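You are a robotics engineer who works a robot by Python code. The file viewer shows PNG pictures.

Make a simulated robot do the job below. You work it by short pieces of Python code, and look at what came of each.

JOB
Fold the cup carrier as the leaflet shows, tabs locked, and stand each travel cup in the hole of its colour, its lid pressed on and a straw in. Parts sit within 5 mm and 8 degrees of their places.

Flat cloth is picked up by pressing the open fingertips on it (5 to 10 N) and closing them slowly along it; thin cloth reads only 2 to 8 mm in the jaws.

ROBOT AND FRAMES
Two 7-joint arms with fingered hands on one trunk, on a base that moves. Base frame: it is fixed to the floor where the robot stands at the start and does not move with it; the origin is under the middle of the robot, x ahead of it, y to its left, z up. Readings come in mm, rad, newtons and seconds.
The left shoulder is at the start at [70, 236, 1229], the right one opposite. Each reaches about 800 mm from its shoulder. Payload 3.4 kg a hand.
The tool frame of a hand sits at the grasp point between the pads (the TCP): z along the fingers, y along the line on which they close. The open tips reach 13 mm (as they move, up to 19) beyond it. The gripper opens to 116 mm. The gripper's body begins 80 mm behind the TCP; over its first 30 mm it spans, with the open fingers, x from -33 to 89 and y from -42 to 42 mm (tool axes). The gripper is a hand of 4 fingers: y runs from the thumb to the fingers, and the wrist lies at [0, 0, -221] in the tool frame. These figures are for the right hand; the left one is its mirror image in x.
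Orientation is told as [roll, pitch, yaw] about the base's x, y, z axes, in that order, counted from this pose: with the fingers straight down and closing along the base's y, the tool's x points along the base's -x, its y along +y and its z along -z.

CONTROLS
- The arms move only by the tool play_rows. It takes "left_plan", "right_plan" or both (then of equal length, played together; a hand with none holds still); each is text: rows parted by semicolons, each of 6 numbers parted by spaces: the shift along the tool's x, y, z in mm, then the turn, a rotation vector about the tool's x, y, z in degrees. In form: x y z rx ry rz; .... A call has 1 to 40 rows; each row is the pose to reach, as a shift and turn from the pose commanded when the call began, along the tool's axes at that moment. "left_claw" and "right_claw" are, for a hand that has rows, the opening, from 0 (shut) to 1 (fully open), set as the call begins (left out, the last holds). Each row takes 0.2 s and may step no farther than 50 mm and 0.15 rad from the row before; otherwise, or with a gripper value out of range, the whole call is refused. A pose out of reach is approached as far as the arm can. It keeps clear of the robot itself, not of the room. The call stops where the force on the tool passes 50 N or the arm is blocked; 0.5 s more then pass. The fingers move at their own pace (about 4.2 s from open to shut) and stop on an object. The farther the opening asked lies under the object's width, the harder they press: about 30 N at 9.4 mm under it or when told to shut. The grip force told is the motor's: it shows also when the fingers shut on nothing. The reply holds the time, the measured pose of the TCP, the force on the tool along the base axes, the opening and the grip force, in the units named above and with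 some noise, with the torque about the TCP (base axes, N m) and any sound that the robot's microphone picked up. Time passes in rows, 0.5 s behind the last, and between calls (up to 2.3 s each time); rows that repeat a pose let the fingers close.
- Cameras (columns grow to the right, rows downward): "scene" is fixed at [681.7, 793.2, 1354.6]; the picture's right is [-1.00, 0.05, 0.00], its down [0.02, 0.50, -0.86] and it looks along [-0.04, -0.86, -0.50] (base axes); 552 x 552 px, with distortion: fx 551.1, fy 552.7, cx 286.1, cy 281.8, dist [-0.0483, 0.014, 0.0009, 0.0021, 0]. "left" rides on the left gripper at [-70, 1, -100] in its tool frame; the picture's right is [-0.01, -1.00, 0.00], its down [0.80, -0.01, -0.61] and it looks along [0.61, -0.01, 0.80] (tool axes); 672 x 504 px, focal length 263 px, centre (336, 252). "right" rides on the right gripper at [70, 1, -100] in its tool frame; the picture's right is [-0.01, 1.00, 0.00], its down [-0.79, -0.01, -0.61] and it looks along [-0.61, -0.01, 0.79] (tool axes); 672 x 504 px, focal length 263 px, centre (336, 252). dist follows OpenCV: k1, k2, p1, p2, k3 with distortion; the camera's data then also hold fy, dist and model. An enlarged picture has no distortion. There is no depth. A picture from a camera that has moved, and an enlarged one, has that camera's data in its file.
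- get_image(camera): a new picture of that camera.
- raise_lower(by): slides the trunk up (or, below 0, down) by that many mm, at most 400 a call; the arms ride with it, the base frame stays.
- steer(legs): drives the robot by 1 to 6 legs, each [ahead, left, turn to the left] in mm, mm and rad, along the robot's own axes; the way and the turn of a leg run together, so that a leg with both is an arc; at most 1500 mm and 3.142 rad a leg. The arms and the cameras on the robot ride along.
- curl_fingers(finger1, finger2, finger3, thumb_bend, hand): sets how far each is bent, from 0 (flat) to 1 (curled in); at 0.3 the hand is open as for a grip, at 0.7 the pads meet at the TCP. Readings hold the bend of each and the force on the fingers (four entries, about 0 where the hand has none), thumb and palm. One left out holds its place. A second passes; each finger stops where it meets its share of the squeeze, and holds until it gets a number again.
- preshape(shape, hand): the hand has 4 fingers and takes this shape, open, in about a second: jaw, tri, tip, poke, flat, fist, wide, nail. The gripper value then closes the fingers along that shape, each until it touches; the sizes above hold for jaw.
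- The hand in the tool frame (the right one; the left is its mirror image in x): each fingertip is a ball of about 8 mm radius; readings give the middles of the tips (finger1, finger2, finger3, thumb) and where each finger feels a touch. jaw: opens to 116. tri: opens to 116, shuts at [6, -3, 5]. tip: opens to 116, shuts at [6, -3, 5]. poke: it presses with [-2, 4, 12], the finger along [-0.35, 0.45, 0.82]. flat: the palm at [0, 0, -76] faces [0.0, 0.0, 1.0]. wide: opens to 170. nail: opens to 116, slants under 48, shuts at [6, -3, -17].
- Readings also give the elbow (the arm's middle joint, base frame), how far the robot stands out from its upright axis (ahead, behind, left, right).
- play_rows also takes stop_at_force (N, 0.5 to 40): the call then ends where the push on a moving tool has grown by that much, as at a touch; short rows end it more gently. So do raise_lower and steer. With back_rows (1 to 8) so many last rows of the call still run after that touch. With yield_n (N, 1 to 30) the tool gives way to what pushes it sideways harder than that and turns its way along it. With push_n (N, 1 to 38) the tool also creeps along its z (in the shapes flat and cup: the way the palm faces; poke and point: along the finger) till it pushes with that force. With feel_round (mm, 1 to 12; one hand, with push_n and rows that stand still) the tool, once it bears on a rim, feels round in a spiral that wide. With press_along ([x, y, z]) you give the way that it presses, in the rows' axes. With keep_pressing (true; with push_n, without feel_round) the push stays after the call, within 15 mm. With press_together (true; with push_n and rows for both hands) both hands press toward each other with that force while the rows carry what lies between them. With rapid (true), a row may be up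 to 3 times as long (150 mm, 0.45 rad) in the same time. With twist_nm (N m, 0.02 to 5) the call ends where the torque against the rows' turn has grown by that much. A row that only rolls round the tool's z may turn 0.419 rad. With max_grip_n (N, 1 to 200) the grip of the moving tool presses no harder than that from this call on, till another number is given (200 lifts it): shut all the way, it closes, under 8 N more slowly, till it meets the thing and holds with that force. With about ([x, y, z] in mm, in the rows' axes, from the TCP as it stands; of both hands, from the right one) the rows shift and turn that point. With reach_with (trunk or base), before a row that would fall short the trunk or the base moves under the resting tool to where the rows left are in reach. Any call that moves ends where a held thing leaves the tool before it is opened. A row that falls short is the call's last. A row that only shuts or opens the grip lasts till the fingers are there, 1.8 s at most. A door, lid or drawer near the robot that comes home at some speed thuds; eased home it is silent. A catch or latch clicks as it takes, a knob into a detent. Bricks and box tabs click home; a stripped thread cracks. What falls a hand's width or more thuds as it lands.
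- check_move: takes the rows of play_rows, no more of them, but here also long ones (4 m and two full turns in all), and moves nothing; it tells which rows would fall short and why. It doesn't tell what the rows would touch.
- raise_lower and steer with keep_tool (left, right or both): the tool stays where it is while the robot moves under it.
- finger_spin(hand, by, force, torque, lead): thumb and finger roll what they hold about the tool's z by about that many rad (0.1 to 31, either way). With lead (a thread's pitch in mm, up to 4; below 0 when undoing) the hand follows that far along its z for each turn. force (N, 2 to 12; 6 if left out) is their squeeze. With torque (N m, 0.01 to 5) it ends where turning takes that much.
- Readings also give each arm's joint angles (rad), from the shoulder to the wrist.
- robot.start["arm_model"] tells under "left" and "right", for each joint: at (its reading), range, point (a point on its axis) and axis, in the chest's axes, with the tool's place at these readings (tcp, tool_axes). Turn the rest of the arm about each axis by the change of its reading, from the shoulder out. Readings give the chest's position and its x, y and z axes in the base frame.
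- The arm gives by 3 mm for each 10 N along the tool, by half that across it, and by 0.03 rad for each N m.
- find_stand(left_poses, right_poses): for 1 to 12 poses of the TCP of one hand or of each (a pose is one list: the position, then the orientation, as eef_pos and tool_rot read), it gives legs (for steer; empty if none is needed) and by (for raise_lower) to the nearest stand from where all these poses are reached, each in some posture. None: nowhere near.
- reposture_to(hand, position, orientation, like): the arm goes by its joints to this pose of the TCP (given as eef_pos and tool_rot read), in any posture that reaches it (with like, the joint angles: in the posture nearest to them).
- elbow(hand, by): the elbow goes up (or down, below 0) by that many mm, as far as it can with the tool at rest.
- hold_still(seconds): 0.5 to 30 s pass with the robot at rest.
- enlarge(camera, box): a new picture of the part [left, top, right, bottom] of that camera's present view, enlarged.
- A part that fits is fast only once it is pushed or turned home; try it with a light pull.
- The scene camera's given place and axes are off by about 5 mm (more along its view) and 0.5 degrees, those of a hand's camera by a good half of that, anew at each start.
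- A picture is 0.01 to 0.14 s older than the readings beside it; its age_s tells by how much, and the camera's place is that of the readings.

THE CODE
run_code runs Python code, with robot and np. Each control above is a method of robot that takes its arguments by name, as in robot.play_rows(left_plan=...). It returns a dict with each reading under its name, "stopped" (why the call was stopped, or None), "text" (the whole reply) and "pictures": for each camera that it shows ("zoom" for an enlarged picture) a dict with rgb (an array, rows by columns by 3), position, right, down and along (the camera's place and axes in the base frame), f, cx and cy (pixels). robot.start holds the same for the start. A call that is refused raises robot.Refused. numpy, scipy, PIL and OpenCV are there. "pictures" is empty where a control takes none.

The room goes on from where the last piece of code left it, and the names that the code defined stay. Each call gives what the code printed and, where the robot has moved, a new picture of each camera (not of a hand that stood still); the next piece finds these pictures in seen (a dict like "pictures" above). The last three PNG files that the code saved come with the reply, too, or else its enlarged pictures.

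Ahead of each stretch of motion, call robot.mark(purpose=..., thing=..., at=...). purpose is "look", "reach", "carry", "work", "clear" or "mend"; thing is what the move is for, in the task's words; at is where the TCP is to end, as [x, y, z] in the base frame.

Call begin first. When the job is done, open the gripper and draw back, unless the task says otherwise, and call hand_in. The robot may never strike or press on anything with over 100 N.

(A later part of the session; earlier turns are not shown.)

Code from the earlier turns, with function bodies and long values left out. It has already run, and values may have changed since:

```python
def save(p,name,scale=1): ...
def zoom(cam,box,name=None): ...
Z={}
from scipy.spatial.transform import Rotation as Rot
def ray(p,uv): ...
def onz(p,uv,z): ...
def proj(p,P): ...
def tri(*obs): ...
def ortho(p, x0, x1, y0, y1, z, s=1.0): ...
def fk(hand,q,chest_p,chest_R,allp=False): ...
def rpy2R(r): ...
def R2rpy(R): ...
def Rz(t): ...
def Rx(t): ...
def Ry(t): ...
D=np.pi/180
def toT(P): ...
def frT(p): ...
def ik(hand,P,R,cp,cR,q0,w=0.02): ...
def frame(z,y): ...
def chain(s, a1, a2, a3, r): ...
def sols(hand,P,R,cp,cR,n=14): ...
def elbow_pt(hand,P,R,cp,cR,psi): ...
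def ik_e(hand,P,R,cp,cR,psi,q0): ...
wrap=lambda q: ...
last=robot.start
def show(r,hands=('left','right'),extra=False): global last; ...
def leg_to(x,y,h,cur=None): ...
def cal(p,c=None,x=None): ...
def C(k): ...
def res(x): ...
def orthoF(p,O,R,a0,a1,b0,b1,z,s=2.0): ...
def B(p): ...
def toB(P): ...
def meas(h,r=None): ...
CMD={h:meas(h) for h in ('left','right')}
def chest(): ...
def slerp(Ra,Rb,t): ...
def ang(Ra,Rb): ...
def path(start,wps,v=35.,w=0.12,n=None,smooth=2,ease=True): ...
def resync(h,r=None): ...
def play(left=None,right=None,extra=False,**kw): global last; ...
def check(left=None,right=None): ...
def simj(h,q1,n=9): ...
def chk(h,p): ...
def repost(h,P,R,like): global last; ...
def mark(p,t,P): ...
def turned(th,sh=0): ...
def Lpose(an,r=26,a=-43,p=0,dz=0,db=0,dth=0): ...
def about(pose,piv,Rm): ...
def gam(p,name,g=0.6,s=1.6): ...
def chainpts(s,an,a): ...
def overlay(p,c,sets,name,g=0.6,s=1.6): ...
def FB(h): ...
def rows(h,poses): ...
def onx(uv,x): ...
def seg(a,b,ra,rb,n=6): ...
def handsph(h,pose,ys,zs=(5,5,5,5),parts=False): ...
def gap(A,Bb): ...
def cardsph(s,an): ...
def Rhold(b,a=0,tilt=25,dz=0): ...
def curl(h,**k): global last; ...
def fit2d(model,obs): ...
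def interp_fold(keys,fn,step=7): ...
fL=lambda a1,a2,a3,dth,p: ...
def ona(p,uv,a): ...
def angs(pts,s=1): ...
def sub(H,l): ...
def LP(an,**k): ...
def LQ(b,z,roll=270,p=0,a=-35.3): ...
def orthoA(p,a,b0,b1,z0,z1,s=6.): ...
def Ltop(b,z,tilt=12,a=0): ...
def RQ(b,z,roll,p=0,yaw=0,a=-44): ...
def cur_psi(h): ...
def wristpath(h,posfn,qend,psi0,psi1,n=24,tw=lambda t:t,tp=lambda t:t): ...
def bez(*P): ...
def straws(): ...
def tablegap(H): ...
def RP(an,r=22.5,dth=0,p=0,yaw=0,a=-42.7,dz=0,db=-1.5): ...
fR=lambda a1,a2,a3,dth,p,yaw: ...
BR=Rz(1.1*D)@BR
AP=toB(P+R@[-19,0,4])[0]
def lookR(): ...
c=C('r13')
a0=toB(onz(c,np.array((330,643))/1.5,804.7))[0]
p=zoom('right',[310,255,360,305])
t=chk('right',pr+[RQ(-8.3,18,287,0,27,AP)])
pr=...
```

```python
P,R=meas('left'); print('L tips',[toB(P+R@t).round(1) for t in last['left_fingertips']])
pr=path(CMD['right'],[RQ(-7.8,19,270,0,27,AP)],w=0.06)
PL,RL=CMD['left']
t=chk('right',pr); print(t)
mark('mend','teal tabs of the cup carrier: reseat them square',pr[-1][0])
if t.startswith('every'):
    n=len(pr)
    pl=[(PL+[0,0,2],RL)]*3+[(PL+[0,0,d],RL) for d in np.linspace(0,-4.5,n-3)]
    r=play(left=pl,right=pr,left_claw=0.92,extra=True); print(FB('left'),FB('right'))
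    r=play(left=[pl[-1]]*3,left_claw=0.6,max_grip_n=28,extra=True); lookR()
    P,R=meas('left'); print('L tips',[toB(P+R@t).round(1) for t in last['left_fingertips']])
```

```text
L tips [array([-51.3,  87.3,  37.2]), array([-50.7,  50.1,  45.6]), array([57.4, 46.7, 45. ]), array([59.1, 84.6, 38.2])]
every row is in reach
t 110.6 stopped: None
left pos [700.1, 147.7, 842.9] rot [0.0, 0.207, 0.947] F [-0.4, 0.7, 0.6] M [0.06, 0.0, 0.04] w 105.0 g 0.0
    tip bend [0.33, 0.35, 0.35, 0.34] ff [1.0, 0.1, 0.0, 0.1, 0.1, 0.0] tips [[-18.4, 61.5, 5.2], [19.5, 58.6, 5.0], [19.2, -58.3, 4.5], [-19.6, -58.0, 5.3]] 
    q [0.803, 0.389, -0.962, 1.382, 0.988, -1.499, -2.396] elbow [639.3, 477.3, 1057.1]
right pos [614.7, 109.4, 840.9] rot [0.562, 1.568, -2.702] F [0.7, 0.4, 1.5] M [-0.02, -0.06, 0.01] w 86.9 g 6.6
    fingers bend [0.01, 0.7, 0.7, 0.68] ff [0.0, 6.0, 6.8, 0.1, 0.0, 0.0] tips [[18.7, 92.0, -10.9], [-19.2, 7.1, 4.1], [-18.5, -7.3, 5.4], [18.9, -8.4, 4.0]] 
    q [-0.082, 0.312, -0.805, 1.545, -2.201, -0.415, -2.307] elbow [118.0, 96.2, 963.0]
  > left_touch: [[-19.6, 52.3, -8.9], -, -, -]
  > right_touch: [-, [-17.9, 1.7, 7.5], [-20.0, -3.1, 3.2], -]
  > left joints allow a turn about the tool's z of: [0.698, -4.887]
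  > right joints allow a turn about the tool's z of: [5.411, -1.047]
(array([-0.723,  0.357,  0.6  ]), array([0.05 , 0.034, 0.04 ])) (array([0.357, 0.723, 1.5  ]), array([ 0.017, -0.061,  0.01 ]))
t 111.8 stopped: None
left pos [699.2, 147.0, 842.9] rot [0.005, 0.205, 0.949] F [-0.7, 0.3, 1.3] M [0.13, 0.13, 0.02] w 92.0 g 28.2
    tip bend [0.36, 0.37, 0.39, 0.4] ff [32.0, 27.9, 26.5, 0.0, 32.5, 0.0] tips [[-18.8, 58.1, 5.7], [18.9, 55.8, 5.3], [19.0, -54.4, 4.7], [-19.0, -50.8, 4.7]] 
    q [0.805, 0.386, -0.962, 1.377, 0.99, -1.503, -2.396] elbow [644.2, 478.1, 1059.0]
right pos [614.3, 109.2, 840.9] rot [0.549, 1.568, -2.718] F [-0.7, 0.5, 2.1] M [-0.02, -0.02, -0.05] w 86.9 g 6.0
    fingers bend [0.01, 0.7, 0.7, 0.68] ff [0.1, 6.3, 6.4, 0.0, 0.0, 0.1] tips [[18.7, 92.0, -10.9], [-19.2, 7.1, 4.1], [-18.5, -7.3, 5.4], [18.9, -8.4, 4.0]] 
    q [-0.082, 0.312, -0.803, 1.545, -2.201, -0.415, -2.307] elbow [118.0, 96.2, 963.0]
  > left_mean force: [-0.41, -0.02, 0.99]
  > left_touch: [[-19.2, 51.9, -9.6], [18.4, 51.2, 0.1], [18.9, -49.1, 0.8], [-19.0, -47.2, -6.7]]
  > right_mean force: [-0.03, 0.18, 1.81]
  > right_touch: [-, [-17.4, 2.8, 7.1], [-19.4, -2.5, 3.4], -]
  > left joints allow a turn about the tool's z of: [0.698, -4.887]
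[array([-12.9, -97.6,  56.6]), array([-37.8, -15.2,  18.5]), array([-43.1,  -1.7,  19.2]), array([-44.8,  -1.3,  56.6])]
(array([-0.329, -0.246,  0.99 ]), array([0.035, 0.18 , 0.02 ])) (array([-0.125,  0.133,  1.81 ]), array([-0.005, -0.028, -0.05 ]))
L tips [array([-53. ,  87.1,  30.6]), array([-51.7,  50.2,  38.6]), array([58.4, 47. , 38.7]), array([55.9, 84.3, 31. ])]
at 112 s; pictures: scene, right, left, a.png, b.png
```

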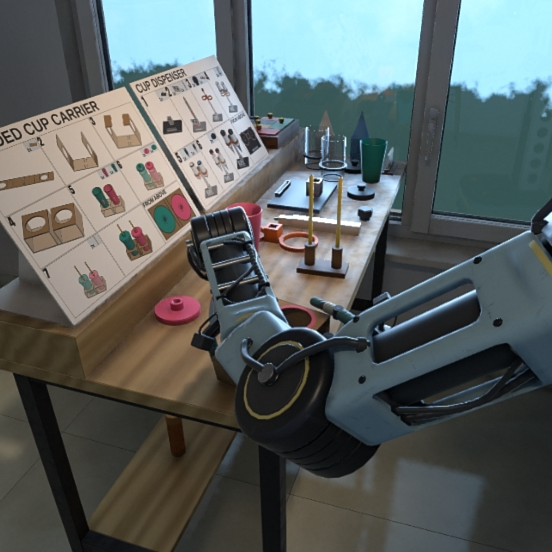

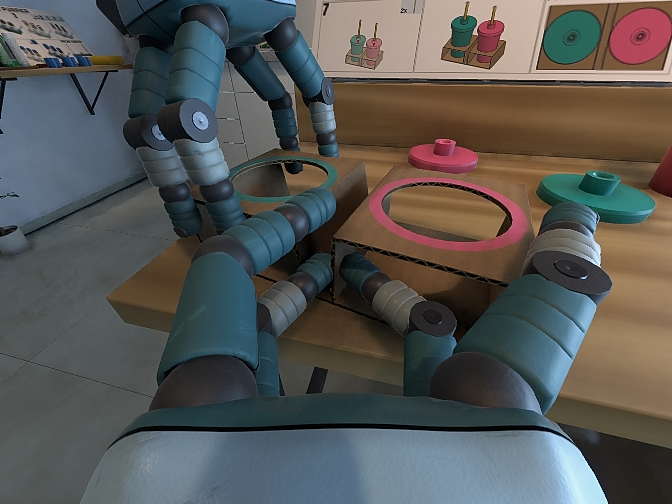

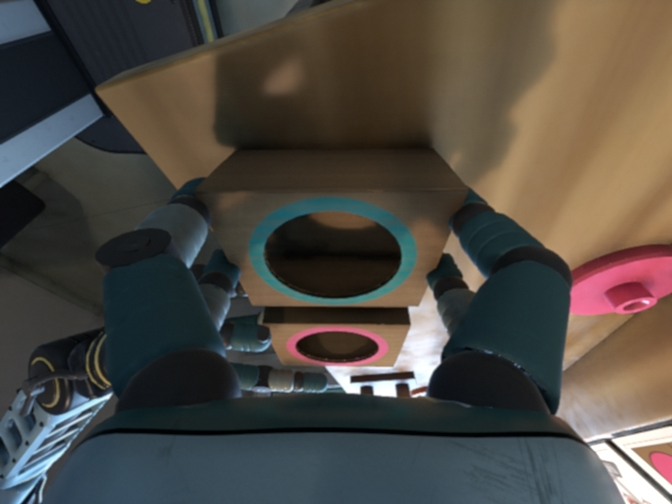

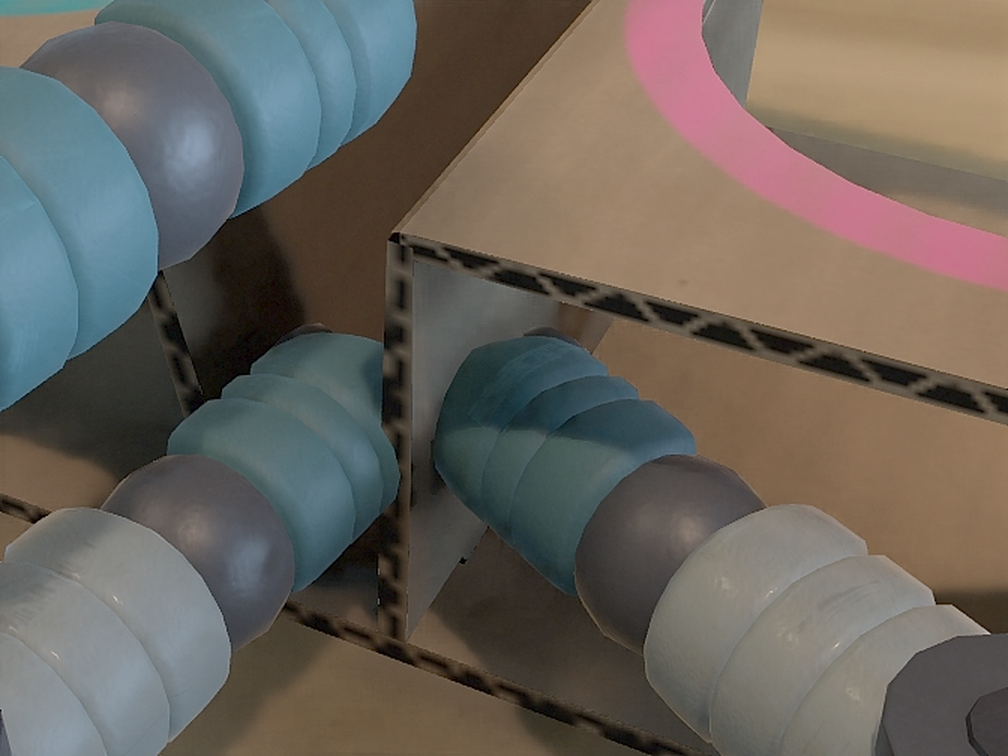

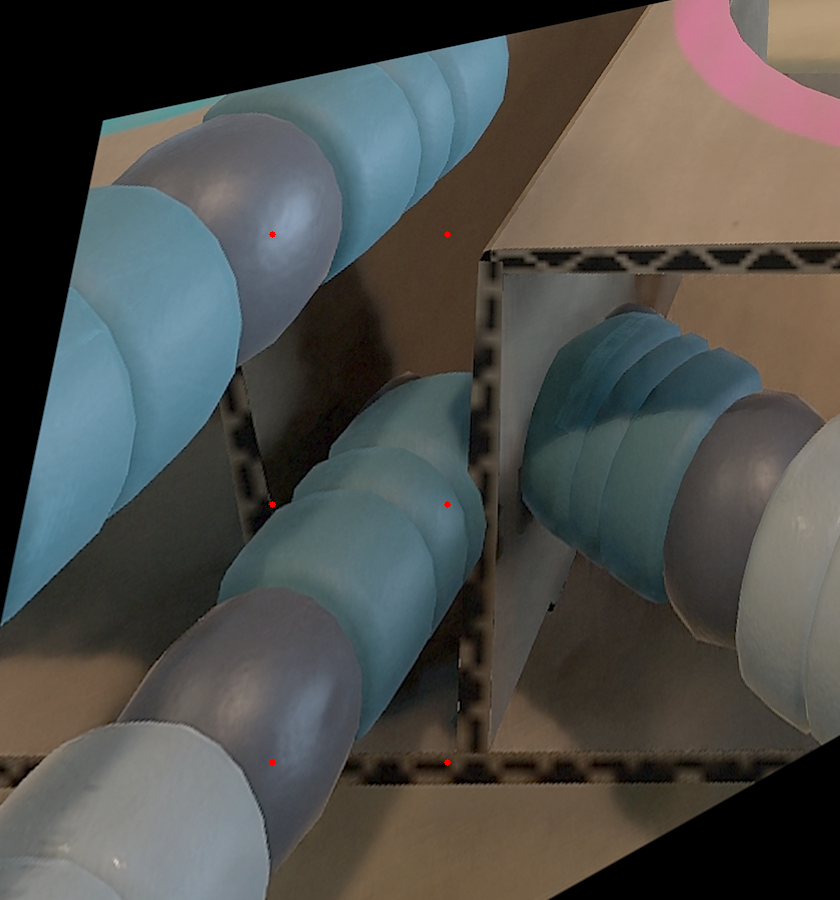

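```python
BO=B([0.3,-2.0,0])
L0=CMD['left']
def Lrot(deg,db=0,dz=0,pb=None):
    pv=L0[0] if pb is None else B([0,pb,45])
    P,R=about(L0,pv,Rot.from_rotvec(-BR[:,0]*deg*D).as_matrix()); return P+BR@[0,db,dz],R
P,R=CMD['right']
pr=[(P-[0,0,2],R),(P-[0,0,4],R)]
pl=[L0]*2+[Lrot(d,dz=0.15*d) for d in (1,2,3,4,5,5,5,5)]
r=play(left=pl,right=pr,extra=True); lookR()
```

```text
t 113.9 stopped: None
left pos [700.4, 147.2, 844.5] rot [0.006, 0.295, 0.95] F [1.7, 3.4, 2.9] M [0.24, 0.16, -0.08] w 91.3 g 28.1
    tip bend [0.36, 0.37, 0.39, 0.41] ff [32.8, 29.2, 26.8, 0.0, 32.9, 0.1] tips [[-18.8, 58.1, 5.7], [18.9, 55.8, 5.3], [18.9, -52.7, 5.2], [-19.0, -50.8, 4.7]] 
    q [0.771, 0.415, -0.916, 1.386, 1.049, -1.457, -2.449] elbow [639.9, 488.0, 1055.0]
right pos [614.8, 108.1, 839.4] rot [-2.867, 1.567, 0.149] F [0.1, 0.1, 6.7] M [0.02, -0.04, -0.04] w 86.9 g 7.2
    fingers bend [0.01, 0.7, 0.7, 0.68] ff [0.1, 6.4, 7.9, 0.1, 0.0, 0.1] tips [[18.7, 92.0, -10.9], [-19.2, 7.1, 4.1], [-18.5, -7.3, 5.4], [18.9, -8.4, 4.0]] 
    q [-0.068, 0.314, -0.817, 1.524, -2.208, -0.436, -2.286] elbow [119.1, 92.4, 959.8]
  > left_mean force: [0.32, 2.44, 3.68]
  > left_touch: [[-19.2, 51.8, -8.8], [17.6, 50.7, 0.9], [18.4, -49.0, -0.2], [-18.4, -47.7, -7.2]]
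  > right_mean force: [-0.63, -0.05, 7.19]
  > right_touch: [-, [-17.6, 2.8, 8.0], [-18.9, -4.8, 3.9], -]
  > left joints allow a turn about the tool's z of: [0.524, -5.061]
  > right joints allow a turn about the tool's z of: [5.411, -1.047]
[array([-12.3, -96.4,  54.8]), array([-37. , -13.7,  17. ]), array([-42.3,  -0.3,  17.7]), array([-44.2,  -0. ,  55.1])]
(array([-1.098,  2.202,  3.68 ]), array([ 0.11 ,  0.267, -0.08 ])) (array([-0.495, -0.393,  7.19 ]), array([ 0.039, -0.022, -0.04 ]))
at 114 s; pictures: scene, right, left, a.png, b.png
```

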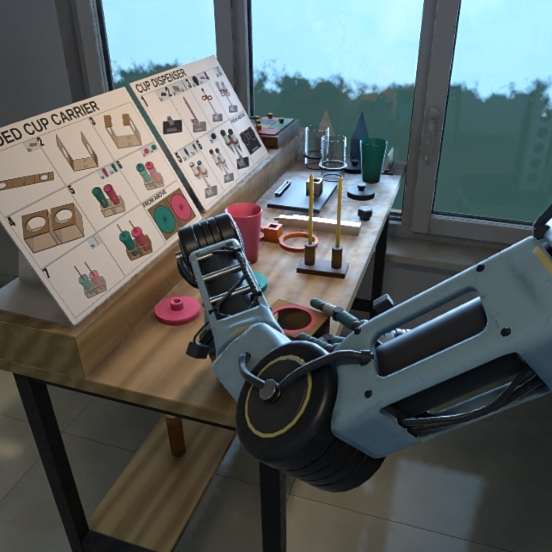

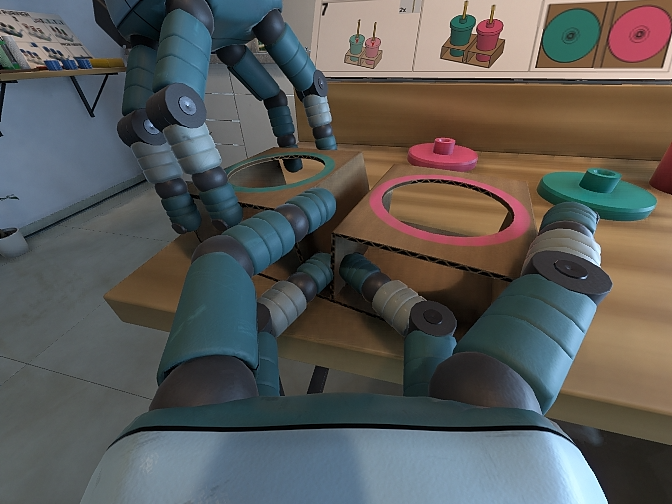

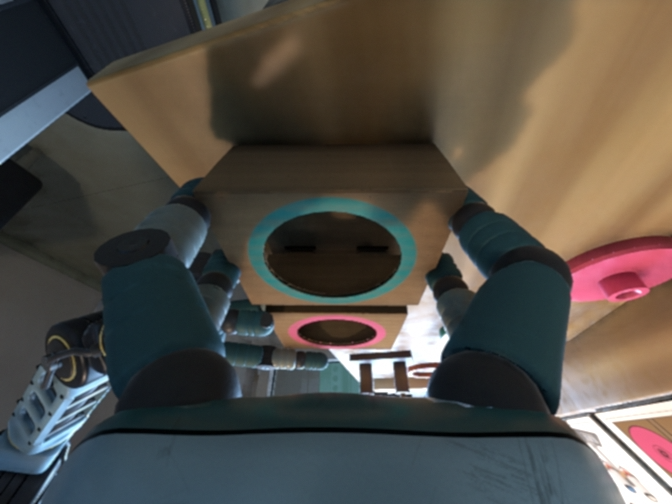

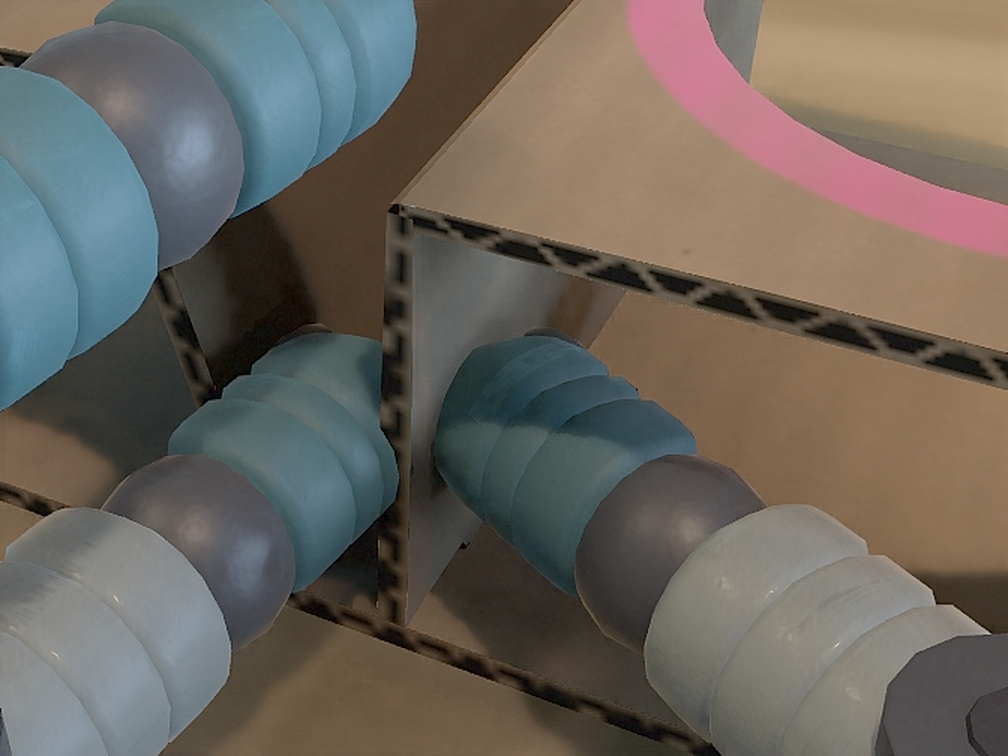

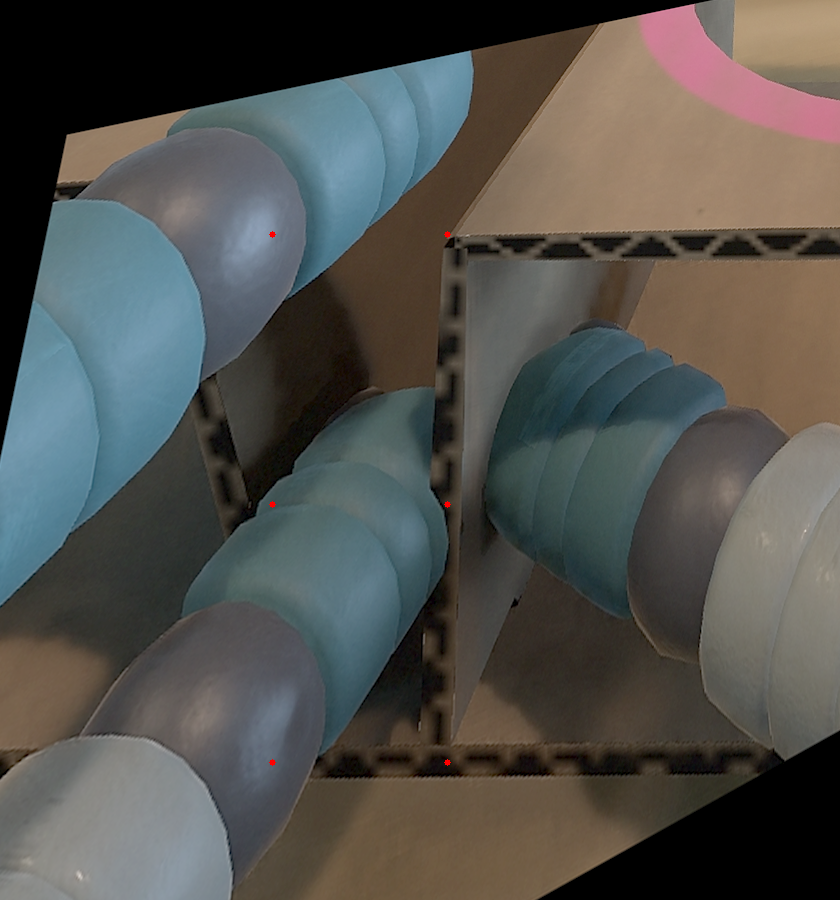

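```python
def lookL():
    Z['l14']=zoom('left',[255,205,410,321]); a=np.asarray(Z['l14']['rgb']).astype(float); save(np.clip(255*(a/120)**0.6,0,255),'c.png',1.5)
lookL()
Z['r14']=zoom('right',[160,140,400,320]); gam(Z['r14'],'a.png',0.55,1.5)
gam(orthoA(C('r14'),-49.7,-20,110,-10,65,8),'b.png',0.55,1)
```

```text
at 114 s; pictures: c.png, a.png, b.png
```

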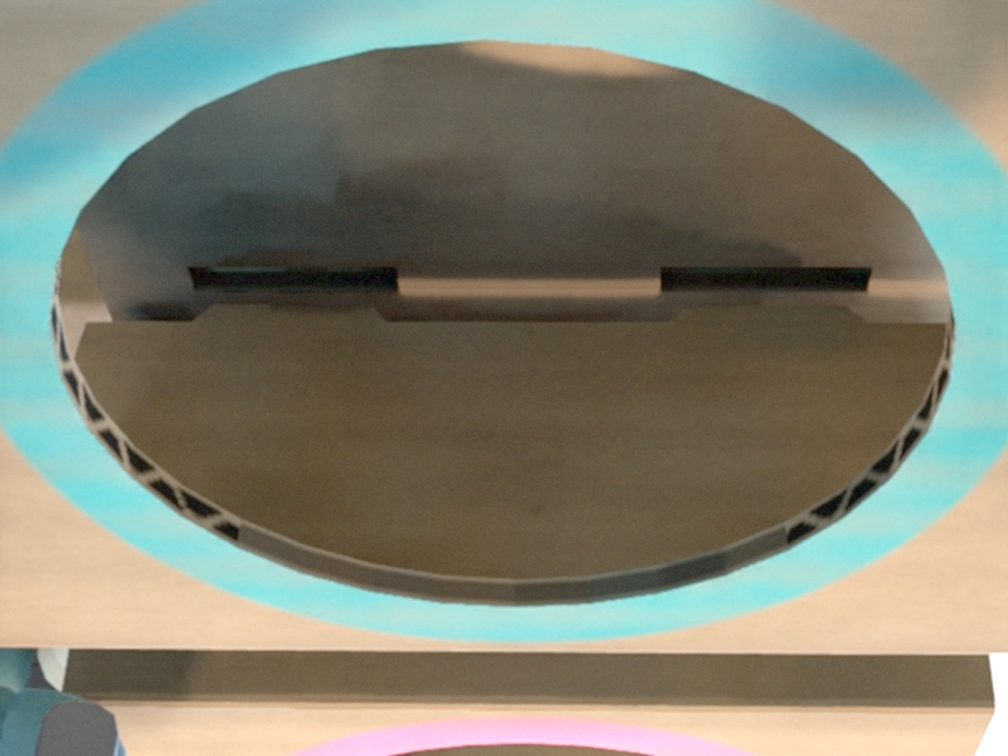

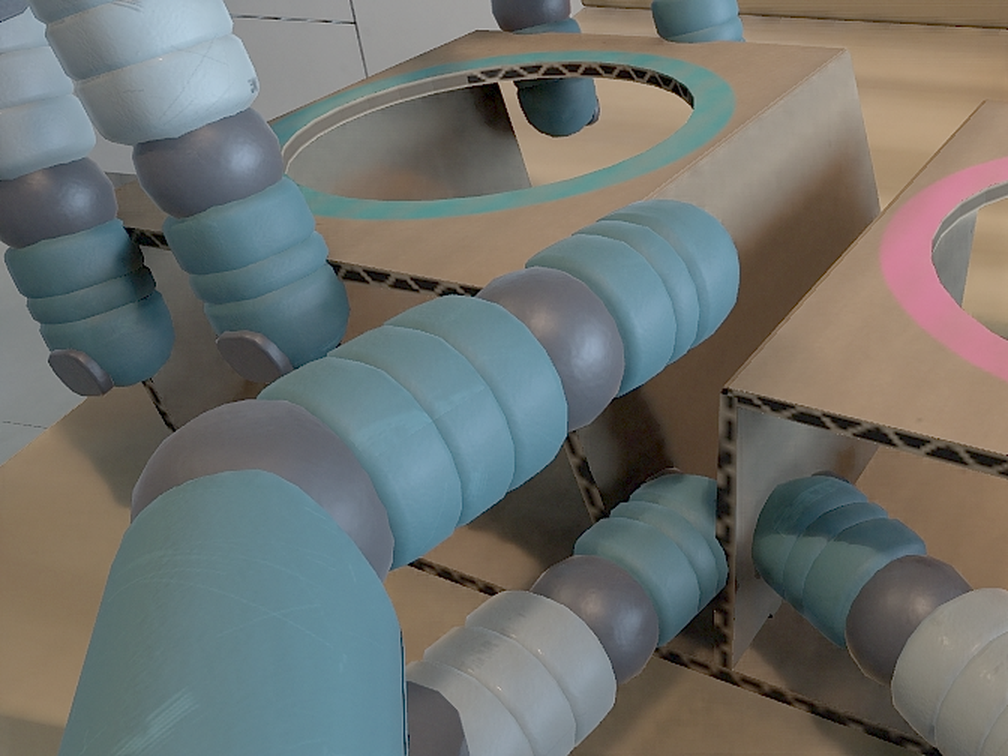

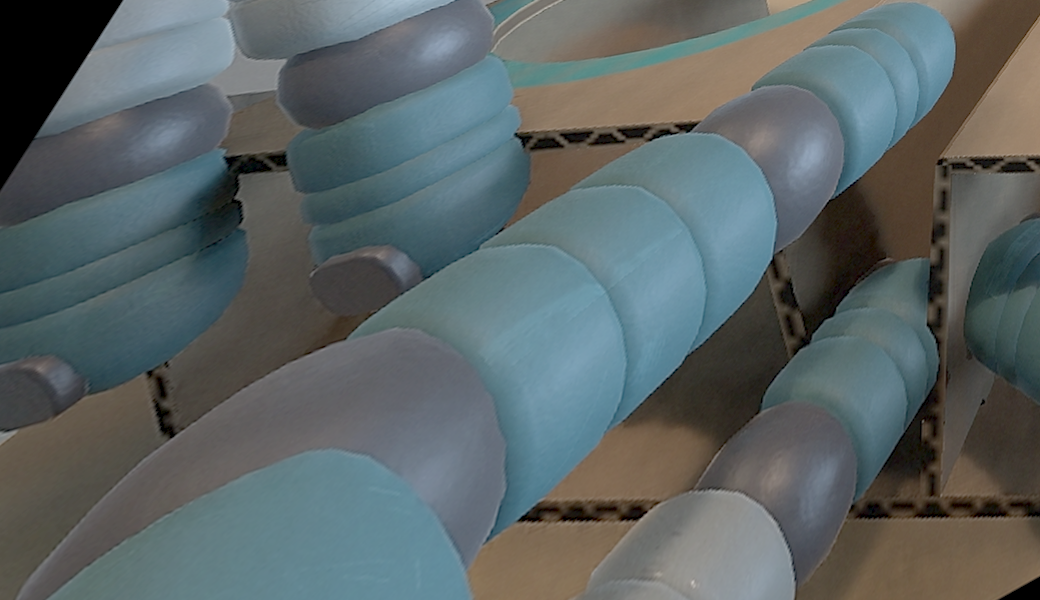

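```python
BO=B([0,0.9,0])
pl=[Lrot(5,-1.5,1.2),Lrot(4.6,-3.5,1.5),Lrot(4,-5.5,1.6),Lrot(3.2,-7,1.6),Lrot(2.6,-7,1.5)]
r=play(left=pl+[pl[-1]]*2,extra=True); lookR(); lookL()
```

```text
t 115.4 stopped: None
left pos [696.4, 141.7, 845.8] rot [0.002, 0.258, 0.944] F [1.6, 3.6, 1.9] M [0.06, 0.11, -0.05] w 91.4 g 28.1
    tip bend [0.36, 0.37, 0.39, 0.41] ff [31.2, 29.1, 26.8, 0.0, 32.9, 0.0] tips [[-18.8, 58.1, 5.7], [18.9, 55.8, 5.3], [18.9, -52.7, 5.2], [-19.0, -50.8, 4.7]] 
    q [0.791, 0.389, -0.941, 1.377, 1.018, -1.477, -2.421] elbow [641.8, 480.0, 1058.0]
right pos [614.8, 108.0, 839.2] rot [-3.04, 1.569, -0.026] F [-1.3, -0.9, 7.3] M [-0.03, -0.01, -0.02] w 86.9 g 7.7
    fingers bend [0.01, 0.7, 0.7, 0.68] ff [0.0, 6.5, 8.7, 0.0, 0.0, 0.0] tips [[18.7, 92.0, -10.9], [-19.2, 7.1, 4.1], [-18.5, -7.3, 5.4], [18.9, -8.4, 4.0]] 
    q [-0.07, 0.314, -0.817, 1.525, -2.208, -0.436, -2.288] elbow [119.1, 92.4, 959.8]
  > left_mean force: [1.44, 3.16, 0.82]
  > left_touch: [[-18.7, 52.1, -9.1], [17.7, 50.5, -0.3], [18.6, -48.9, -0.1], [-19.0, -48.0, -6.6]]
  > right_mean force: [-1.21, -0.7, 6.8]
  > right_touch: [-, [-17.3, 1.4, 7.6], [-18.5, -5.7, 3.1], -]
  > left joints allow a turn about the tool's z of: [0.524, -4.887]
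[array([-12.4, -97.4,  54.7]), array([-37. , -14.7,  16.8]), array([-42.3,  -1.3,  17.5]), array([-44.1,  -1. ,  54.9])]
(array([-0.571,  3.425,  0.82 ]), array([-0.012,  0.125, -0.05 ])) (array([-0.612, -1.257,  6.8  ]), array([-0.019, -0.025, -0.02 ]))
at 115 s; pictures: scene, right, left, a.png, b.png, c.png
```

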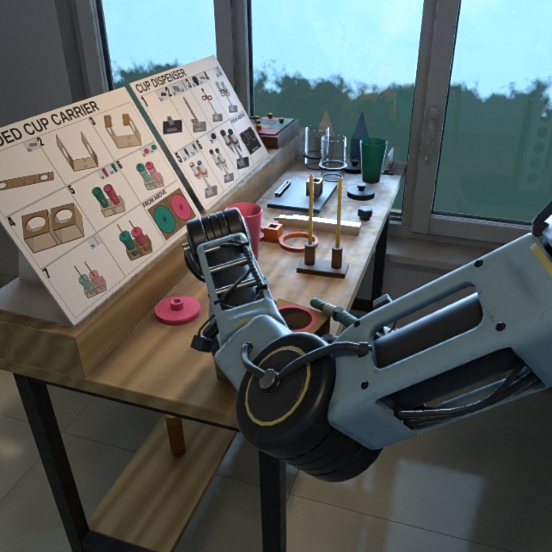

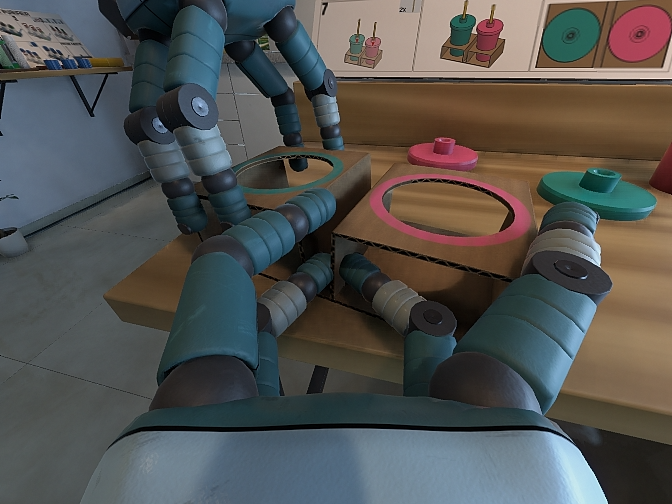

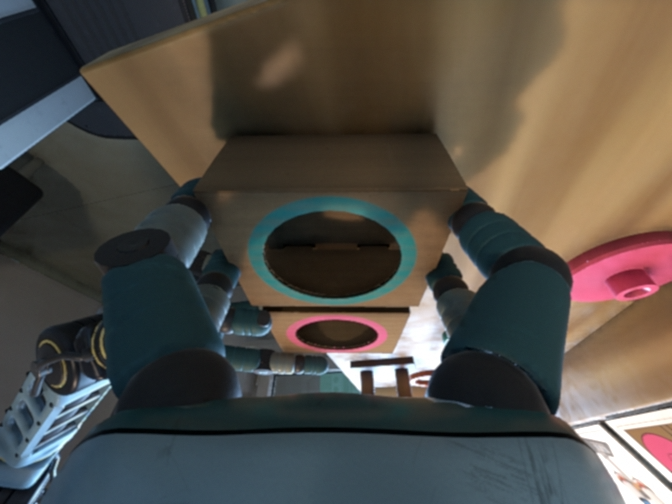

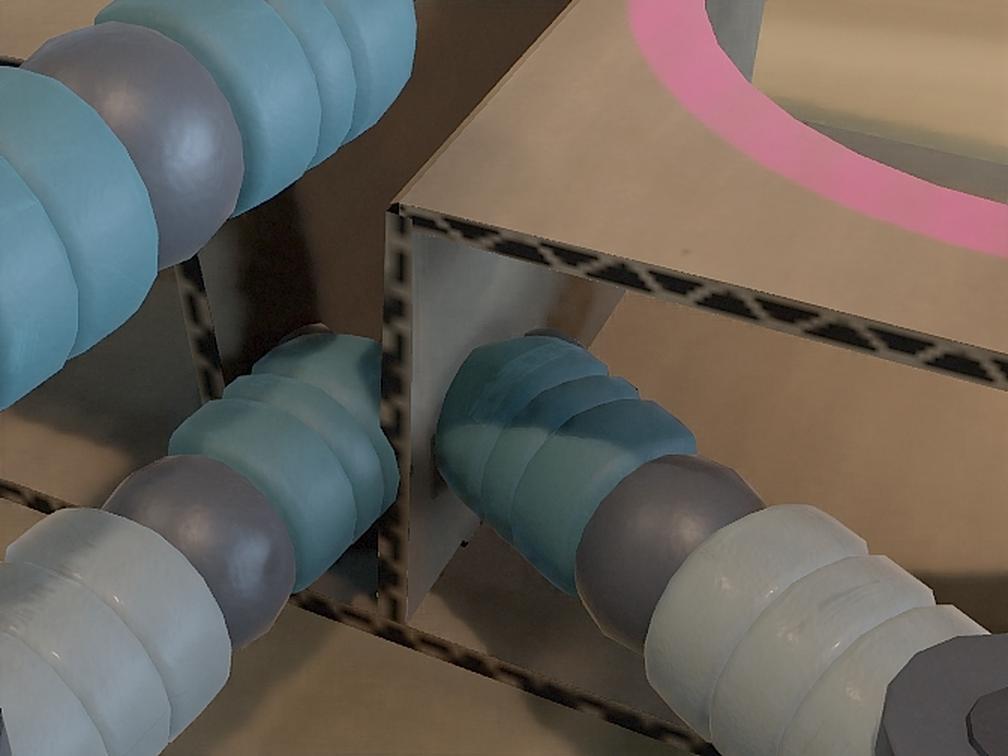

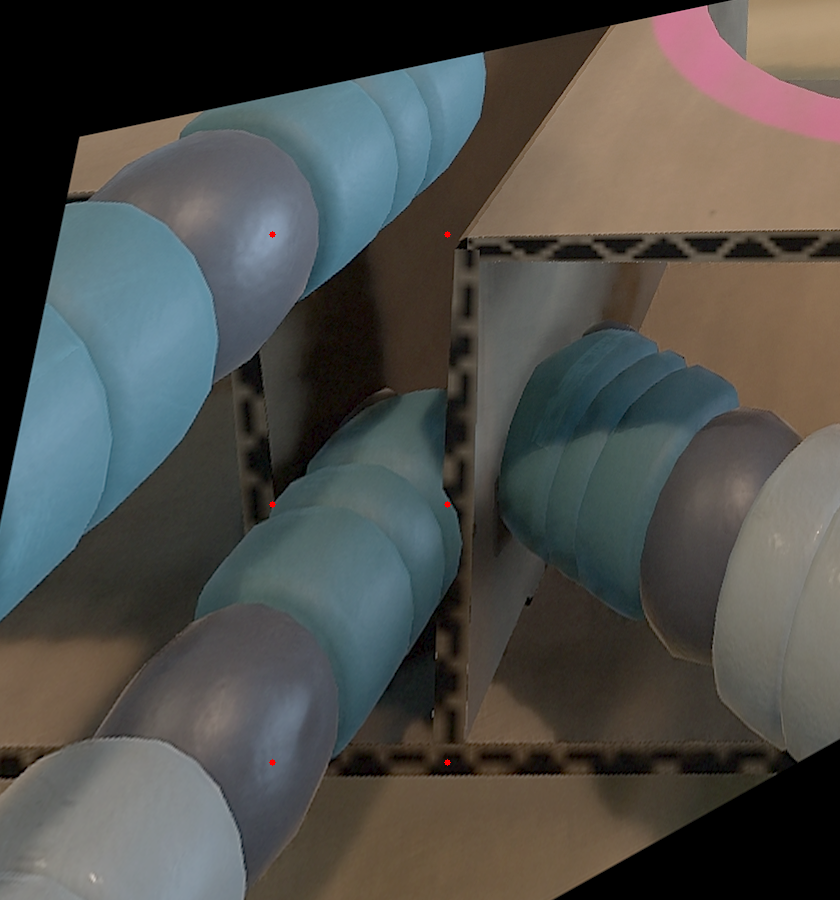

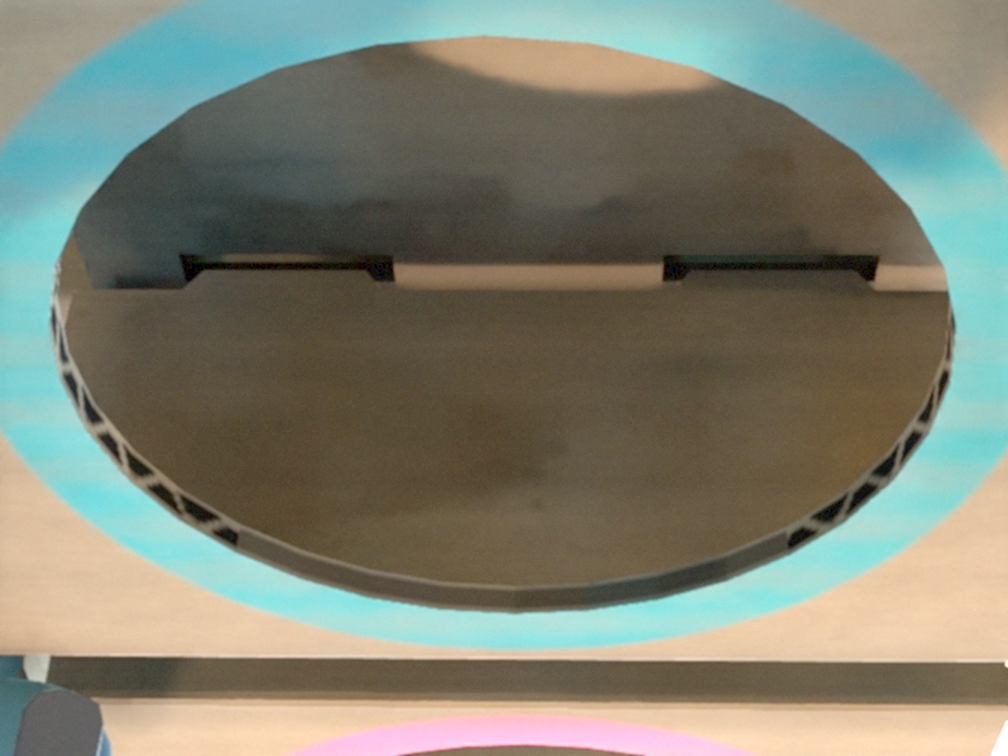

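```python
pl=[Lrot(2.2,-7.6,1.4),Lrot(1.6,-8.0,1.3),Lrot(1.2,-8.5,1.2),Lrot(0.6,-8.6,0.8),Lrot(-0.2,-8.6,0),Lrot(-1,-8.6,-0.8),Lrot(-1.6,-8.6,-1.3)]
r=play(left=pl+[pl[-1]]*2,extra=True); lookR(); lookL()
```

```text
t 117.3 stopped: None
left pos [695.5, 140.0, 843.9] rot [0.008, 0.189, 0.944] F [2.0, 2.5, 2.7] M [-0.04, 0.26, -0.06] w 91.4 g 28.4
    tip bend [0.36, 0.37, 0.39, 0.4] ff [30.7, 28.6, 26.8, 0.0, 33.3, 0.0] tips [[-18.8, 58.1, 5.7], [18.9, 55.8, 5.3], [18.9, -52.7, 5.2], [-19.0, -50.8, 4.7]] 
    q [0.82, 0.356, -0.977, 1.351, 0.977, -1.513, -2.389] elbow [640.9, 468.1, 1060.5]
right pos [614.7, 107.9, 839.1] rot [3.006, 1.571, -0.262] F [-1.8, -0.9, 6.3] M [-0.02, -0.02, -0.02] w 86.9 g 9.1
    fingers bend [0.01, 0.7, 0.7, 0.68] ff [0.1, 6.0, 12.1, 0.1, 0.1, 0.0] tips [[18.7, 92.0, -10.9], [-19.2, 7.1, 4.1], [-18.5, -7.3, 5.4], [18.9, -8.4, 4.0]] 
    q [-0.07, 0.314, -0.817, 1.525, -2.208, -0.436, -2.288] elbow [119.1, 92.4, 959.8]
  > left_mean force: [2.6, 2.35, 2.68]
  > left_touch: [[-19.3, 52.6, -8.3], [17.8, 51.3, -0.2], [19.5, -48.8, -1.1], [-19.0, -47.6, -6.5]]
  > right_mean force: [-1.64, -0.86, 6.48]
  > right_touch: [-, [-18.0, 2.1, 6.7], [-19.4, -7.3, 2.6], -]
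  > left joints allow a turn about the tool's z of: [0.698, -4.712]
  > heard: click, click
[array([-12.3, -97.5,  54.6]), array([-37. , -14.9,  16.7]), array([-42.4,  -1.4,  17.4]), array([-44.1,  -1.1,  54.8])]
(array([0.843, 3.402, 2.68 ]), array([-0.178,  0.193, -0.06 ])) (array([-0.88, -1.63,  6.48]), array([-0.005, -0.028, -0.02 ]))
at 117 s; pictures: scene, right, left, a.png, b.png, c.png
```

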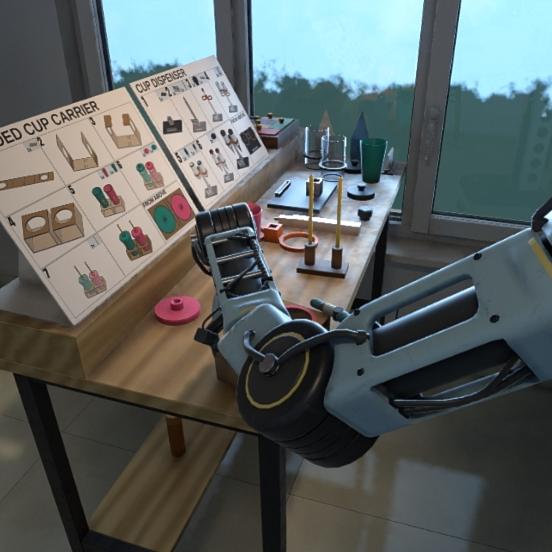

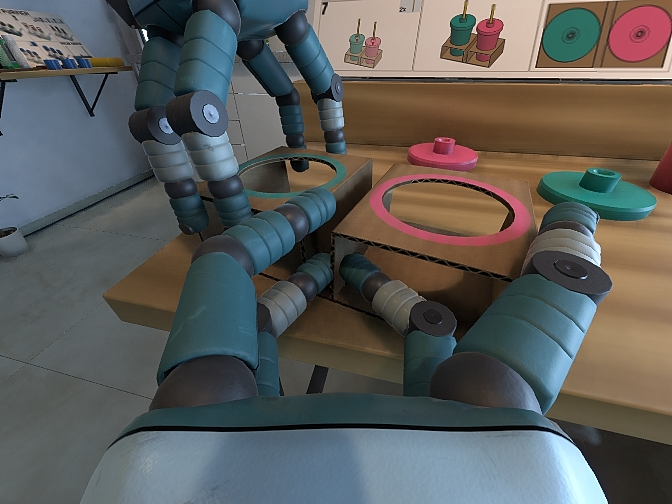

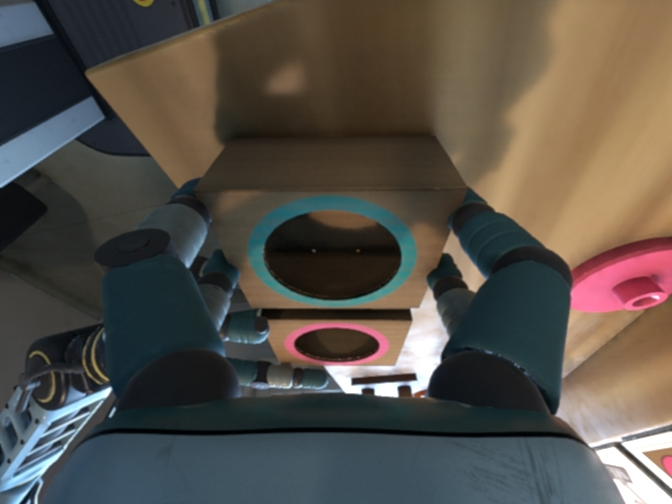

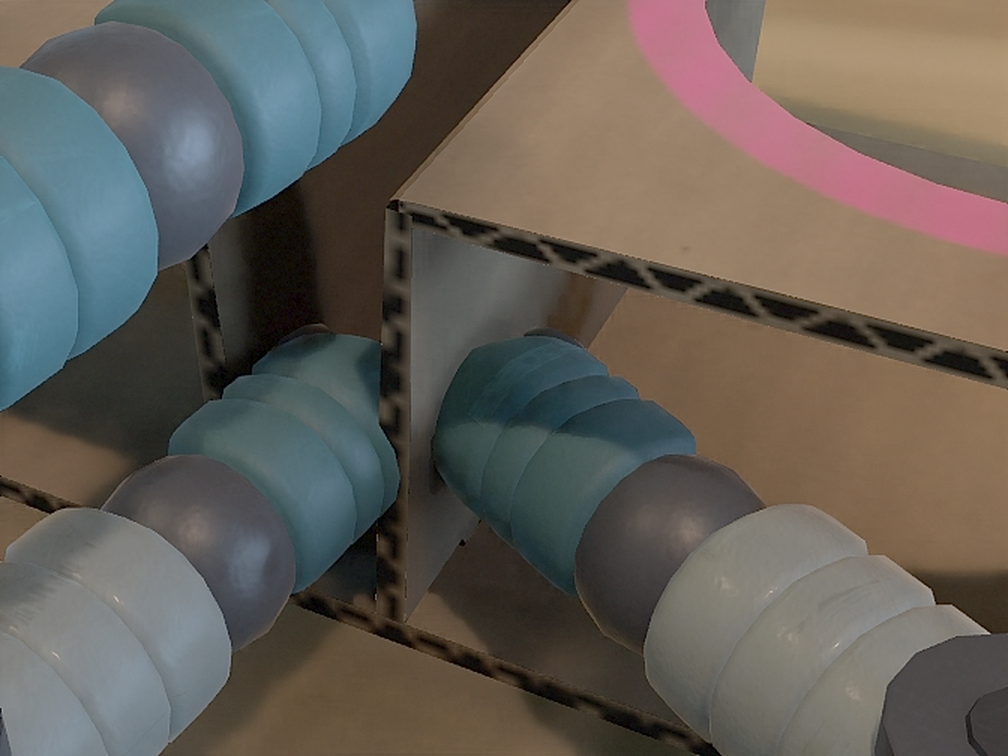

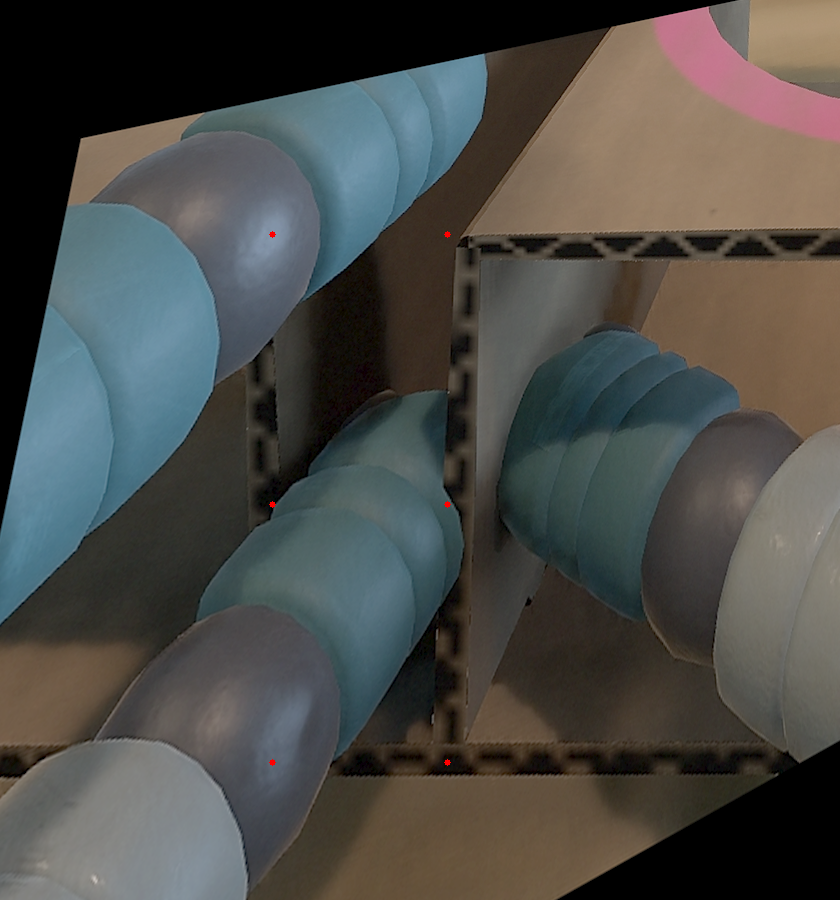

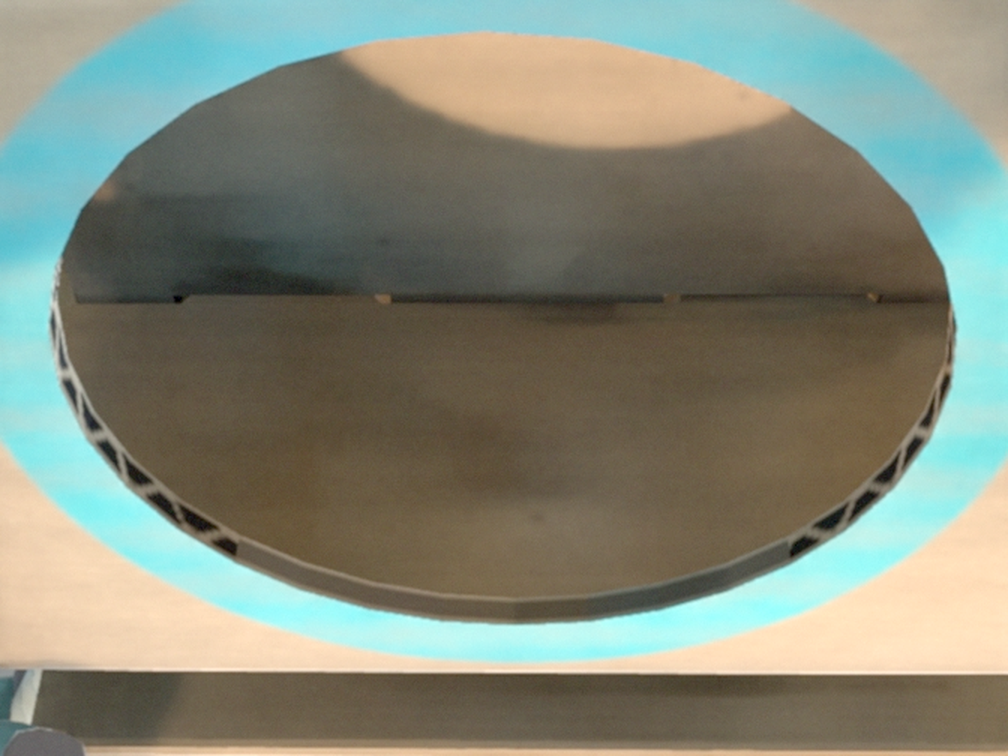

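```python
P,R=CMD['right']
pr=[(P+BR@[-a,-0.12*max(a-14,0),dz],R) for a,dz in [(2,1),(5,1.5),(9,1.5),(14,1.5),(22,3),(34,8),(48,16),(60,22)]]
mark('clear','cup carrier',pr[-1][0])
print(chk('right',pr))
r=curl('right',finger2=0.62,finger3=0.69)
r=play(right=pr,extra=True); print(FB('left'),FB('right'))
Z['r14']=zoom('right',[170,90,570,390]); gam(Z['r14'],'a.png',0.55,1.5)
gam(orthoA(C('r14'),-49.7,-105,105,-10,65,6),'b.png',0.55,1); lookL()
```

```text
every row is in reach
t 118.5 stopped: None
right pos [616.3, 109.1, 838.3] rot [2.446, 1.571, -0.819] F [-1.7, -0.5, 4.7] M [0.0, 0.05, 0.07] w 88.6 g 8.4
    fingers bend [0.0, 0.63, 0.7, 0.68] ff [0.7, 0.0, 15.7, 0.0, 0.0, 0.0] tips [[19.1, 92.8, -12.6], [-19.0, 18.8, 3.6], [-18.5, -7.3, 5.4], [18.9, -8.4, 4.0]] 
    q [-0.07, 0.316, -0.817, 1.525, -2.208, -0.435, -2.286] elbow [119.6, 92.4, 960.2]
  > left_mean force: [2.2, 2.2, 2.93]
  > left_touch: [[-18.7, 52.1, -8.6], [18.2, 50.9, 0.6], [19.4, -48.8, -1.1], [-19.3, -47.8, -6.8]]
  > right_mean force: [-0.68, -0.65, 5.16]
  > right_touch: [[9.9, 70.3, -34.2], -, [-18.8, -11.5, 3.8], -]
t 120.0 stopped: stopped in row 4 (right hand): the held thing left the tool; the commanded pose is now the measured one
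left pos [695.5, 140.5, 843.8] rot [0.011, 0.192, 0.94] F [-0.3, 0.6, 0.3] M [0.01, 0.15, -0.05] w 91.6 g 28.4
    tip bend [0.35, 0.37, 0.39, 0.41] ff [30.9, 29.2, 27.8, 0.1, 31.5, 0.0] tips [[-18.8, 58.1, 5.7], [18.0, 56.4, 5.7], [18.9, -52.7, 5.2], [-19.0, -50.8, 4.7]] 
    q [0.824, 0.353, -0.977, 1.346, 0.983, -1.515, -2.398] elbow [636.5, 470.8, 1061.4]
right pos [606.7, 114.5, 838.4] rot [0.466, 1.569, -2.801] F [0.2, 0.9, -1.1] M [0.02, 0.05, 0.02] w 88.4 g 0.4
    fingers bend [0.0, 0.63, 0.7, 0.68] ff [0.3, 0.0, 0.0, 0.0, 0.0, 0.0] tips [[19.1, 92.8, -12.6], [-19.0, 18.8, 3.6], [-19.0, -9.3, 4.9], [18.9, -8.4, 4.0]] 
    q [-0.101, 0.325, -0.815, 1.553, -2.208, -0.44, -2.304] elbow [109.0, 94.7, 965.9]
  > left_touch: [[-18.4, 52.3, -9.1], [19.2, 51.6, 0.0], [18.7, -48.5, 0.6], [-19.1, -46.6, -6.5]]
  > right joints allow a turn about the tool's z of: [5.411, -1.047]
  > stopped in row 4 (right hand): the held thing left the tool; the commanded pose is now the measured one
(array([-0.584,  0.33 ,  0.3  ]), array([-0.076,  0.13 , -0.05 ])) (array([-0.337,  0.858, -1.1  ]), array([-0.011,  0.053,  0.02 ]))
at 120 s; pictures: scene, right, a.png, b.png, c.png
```

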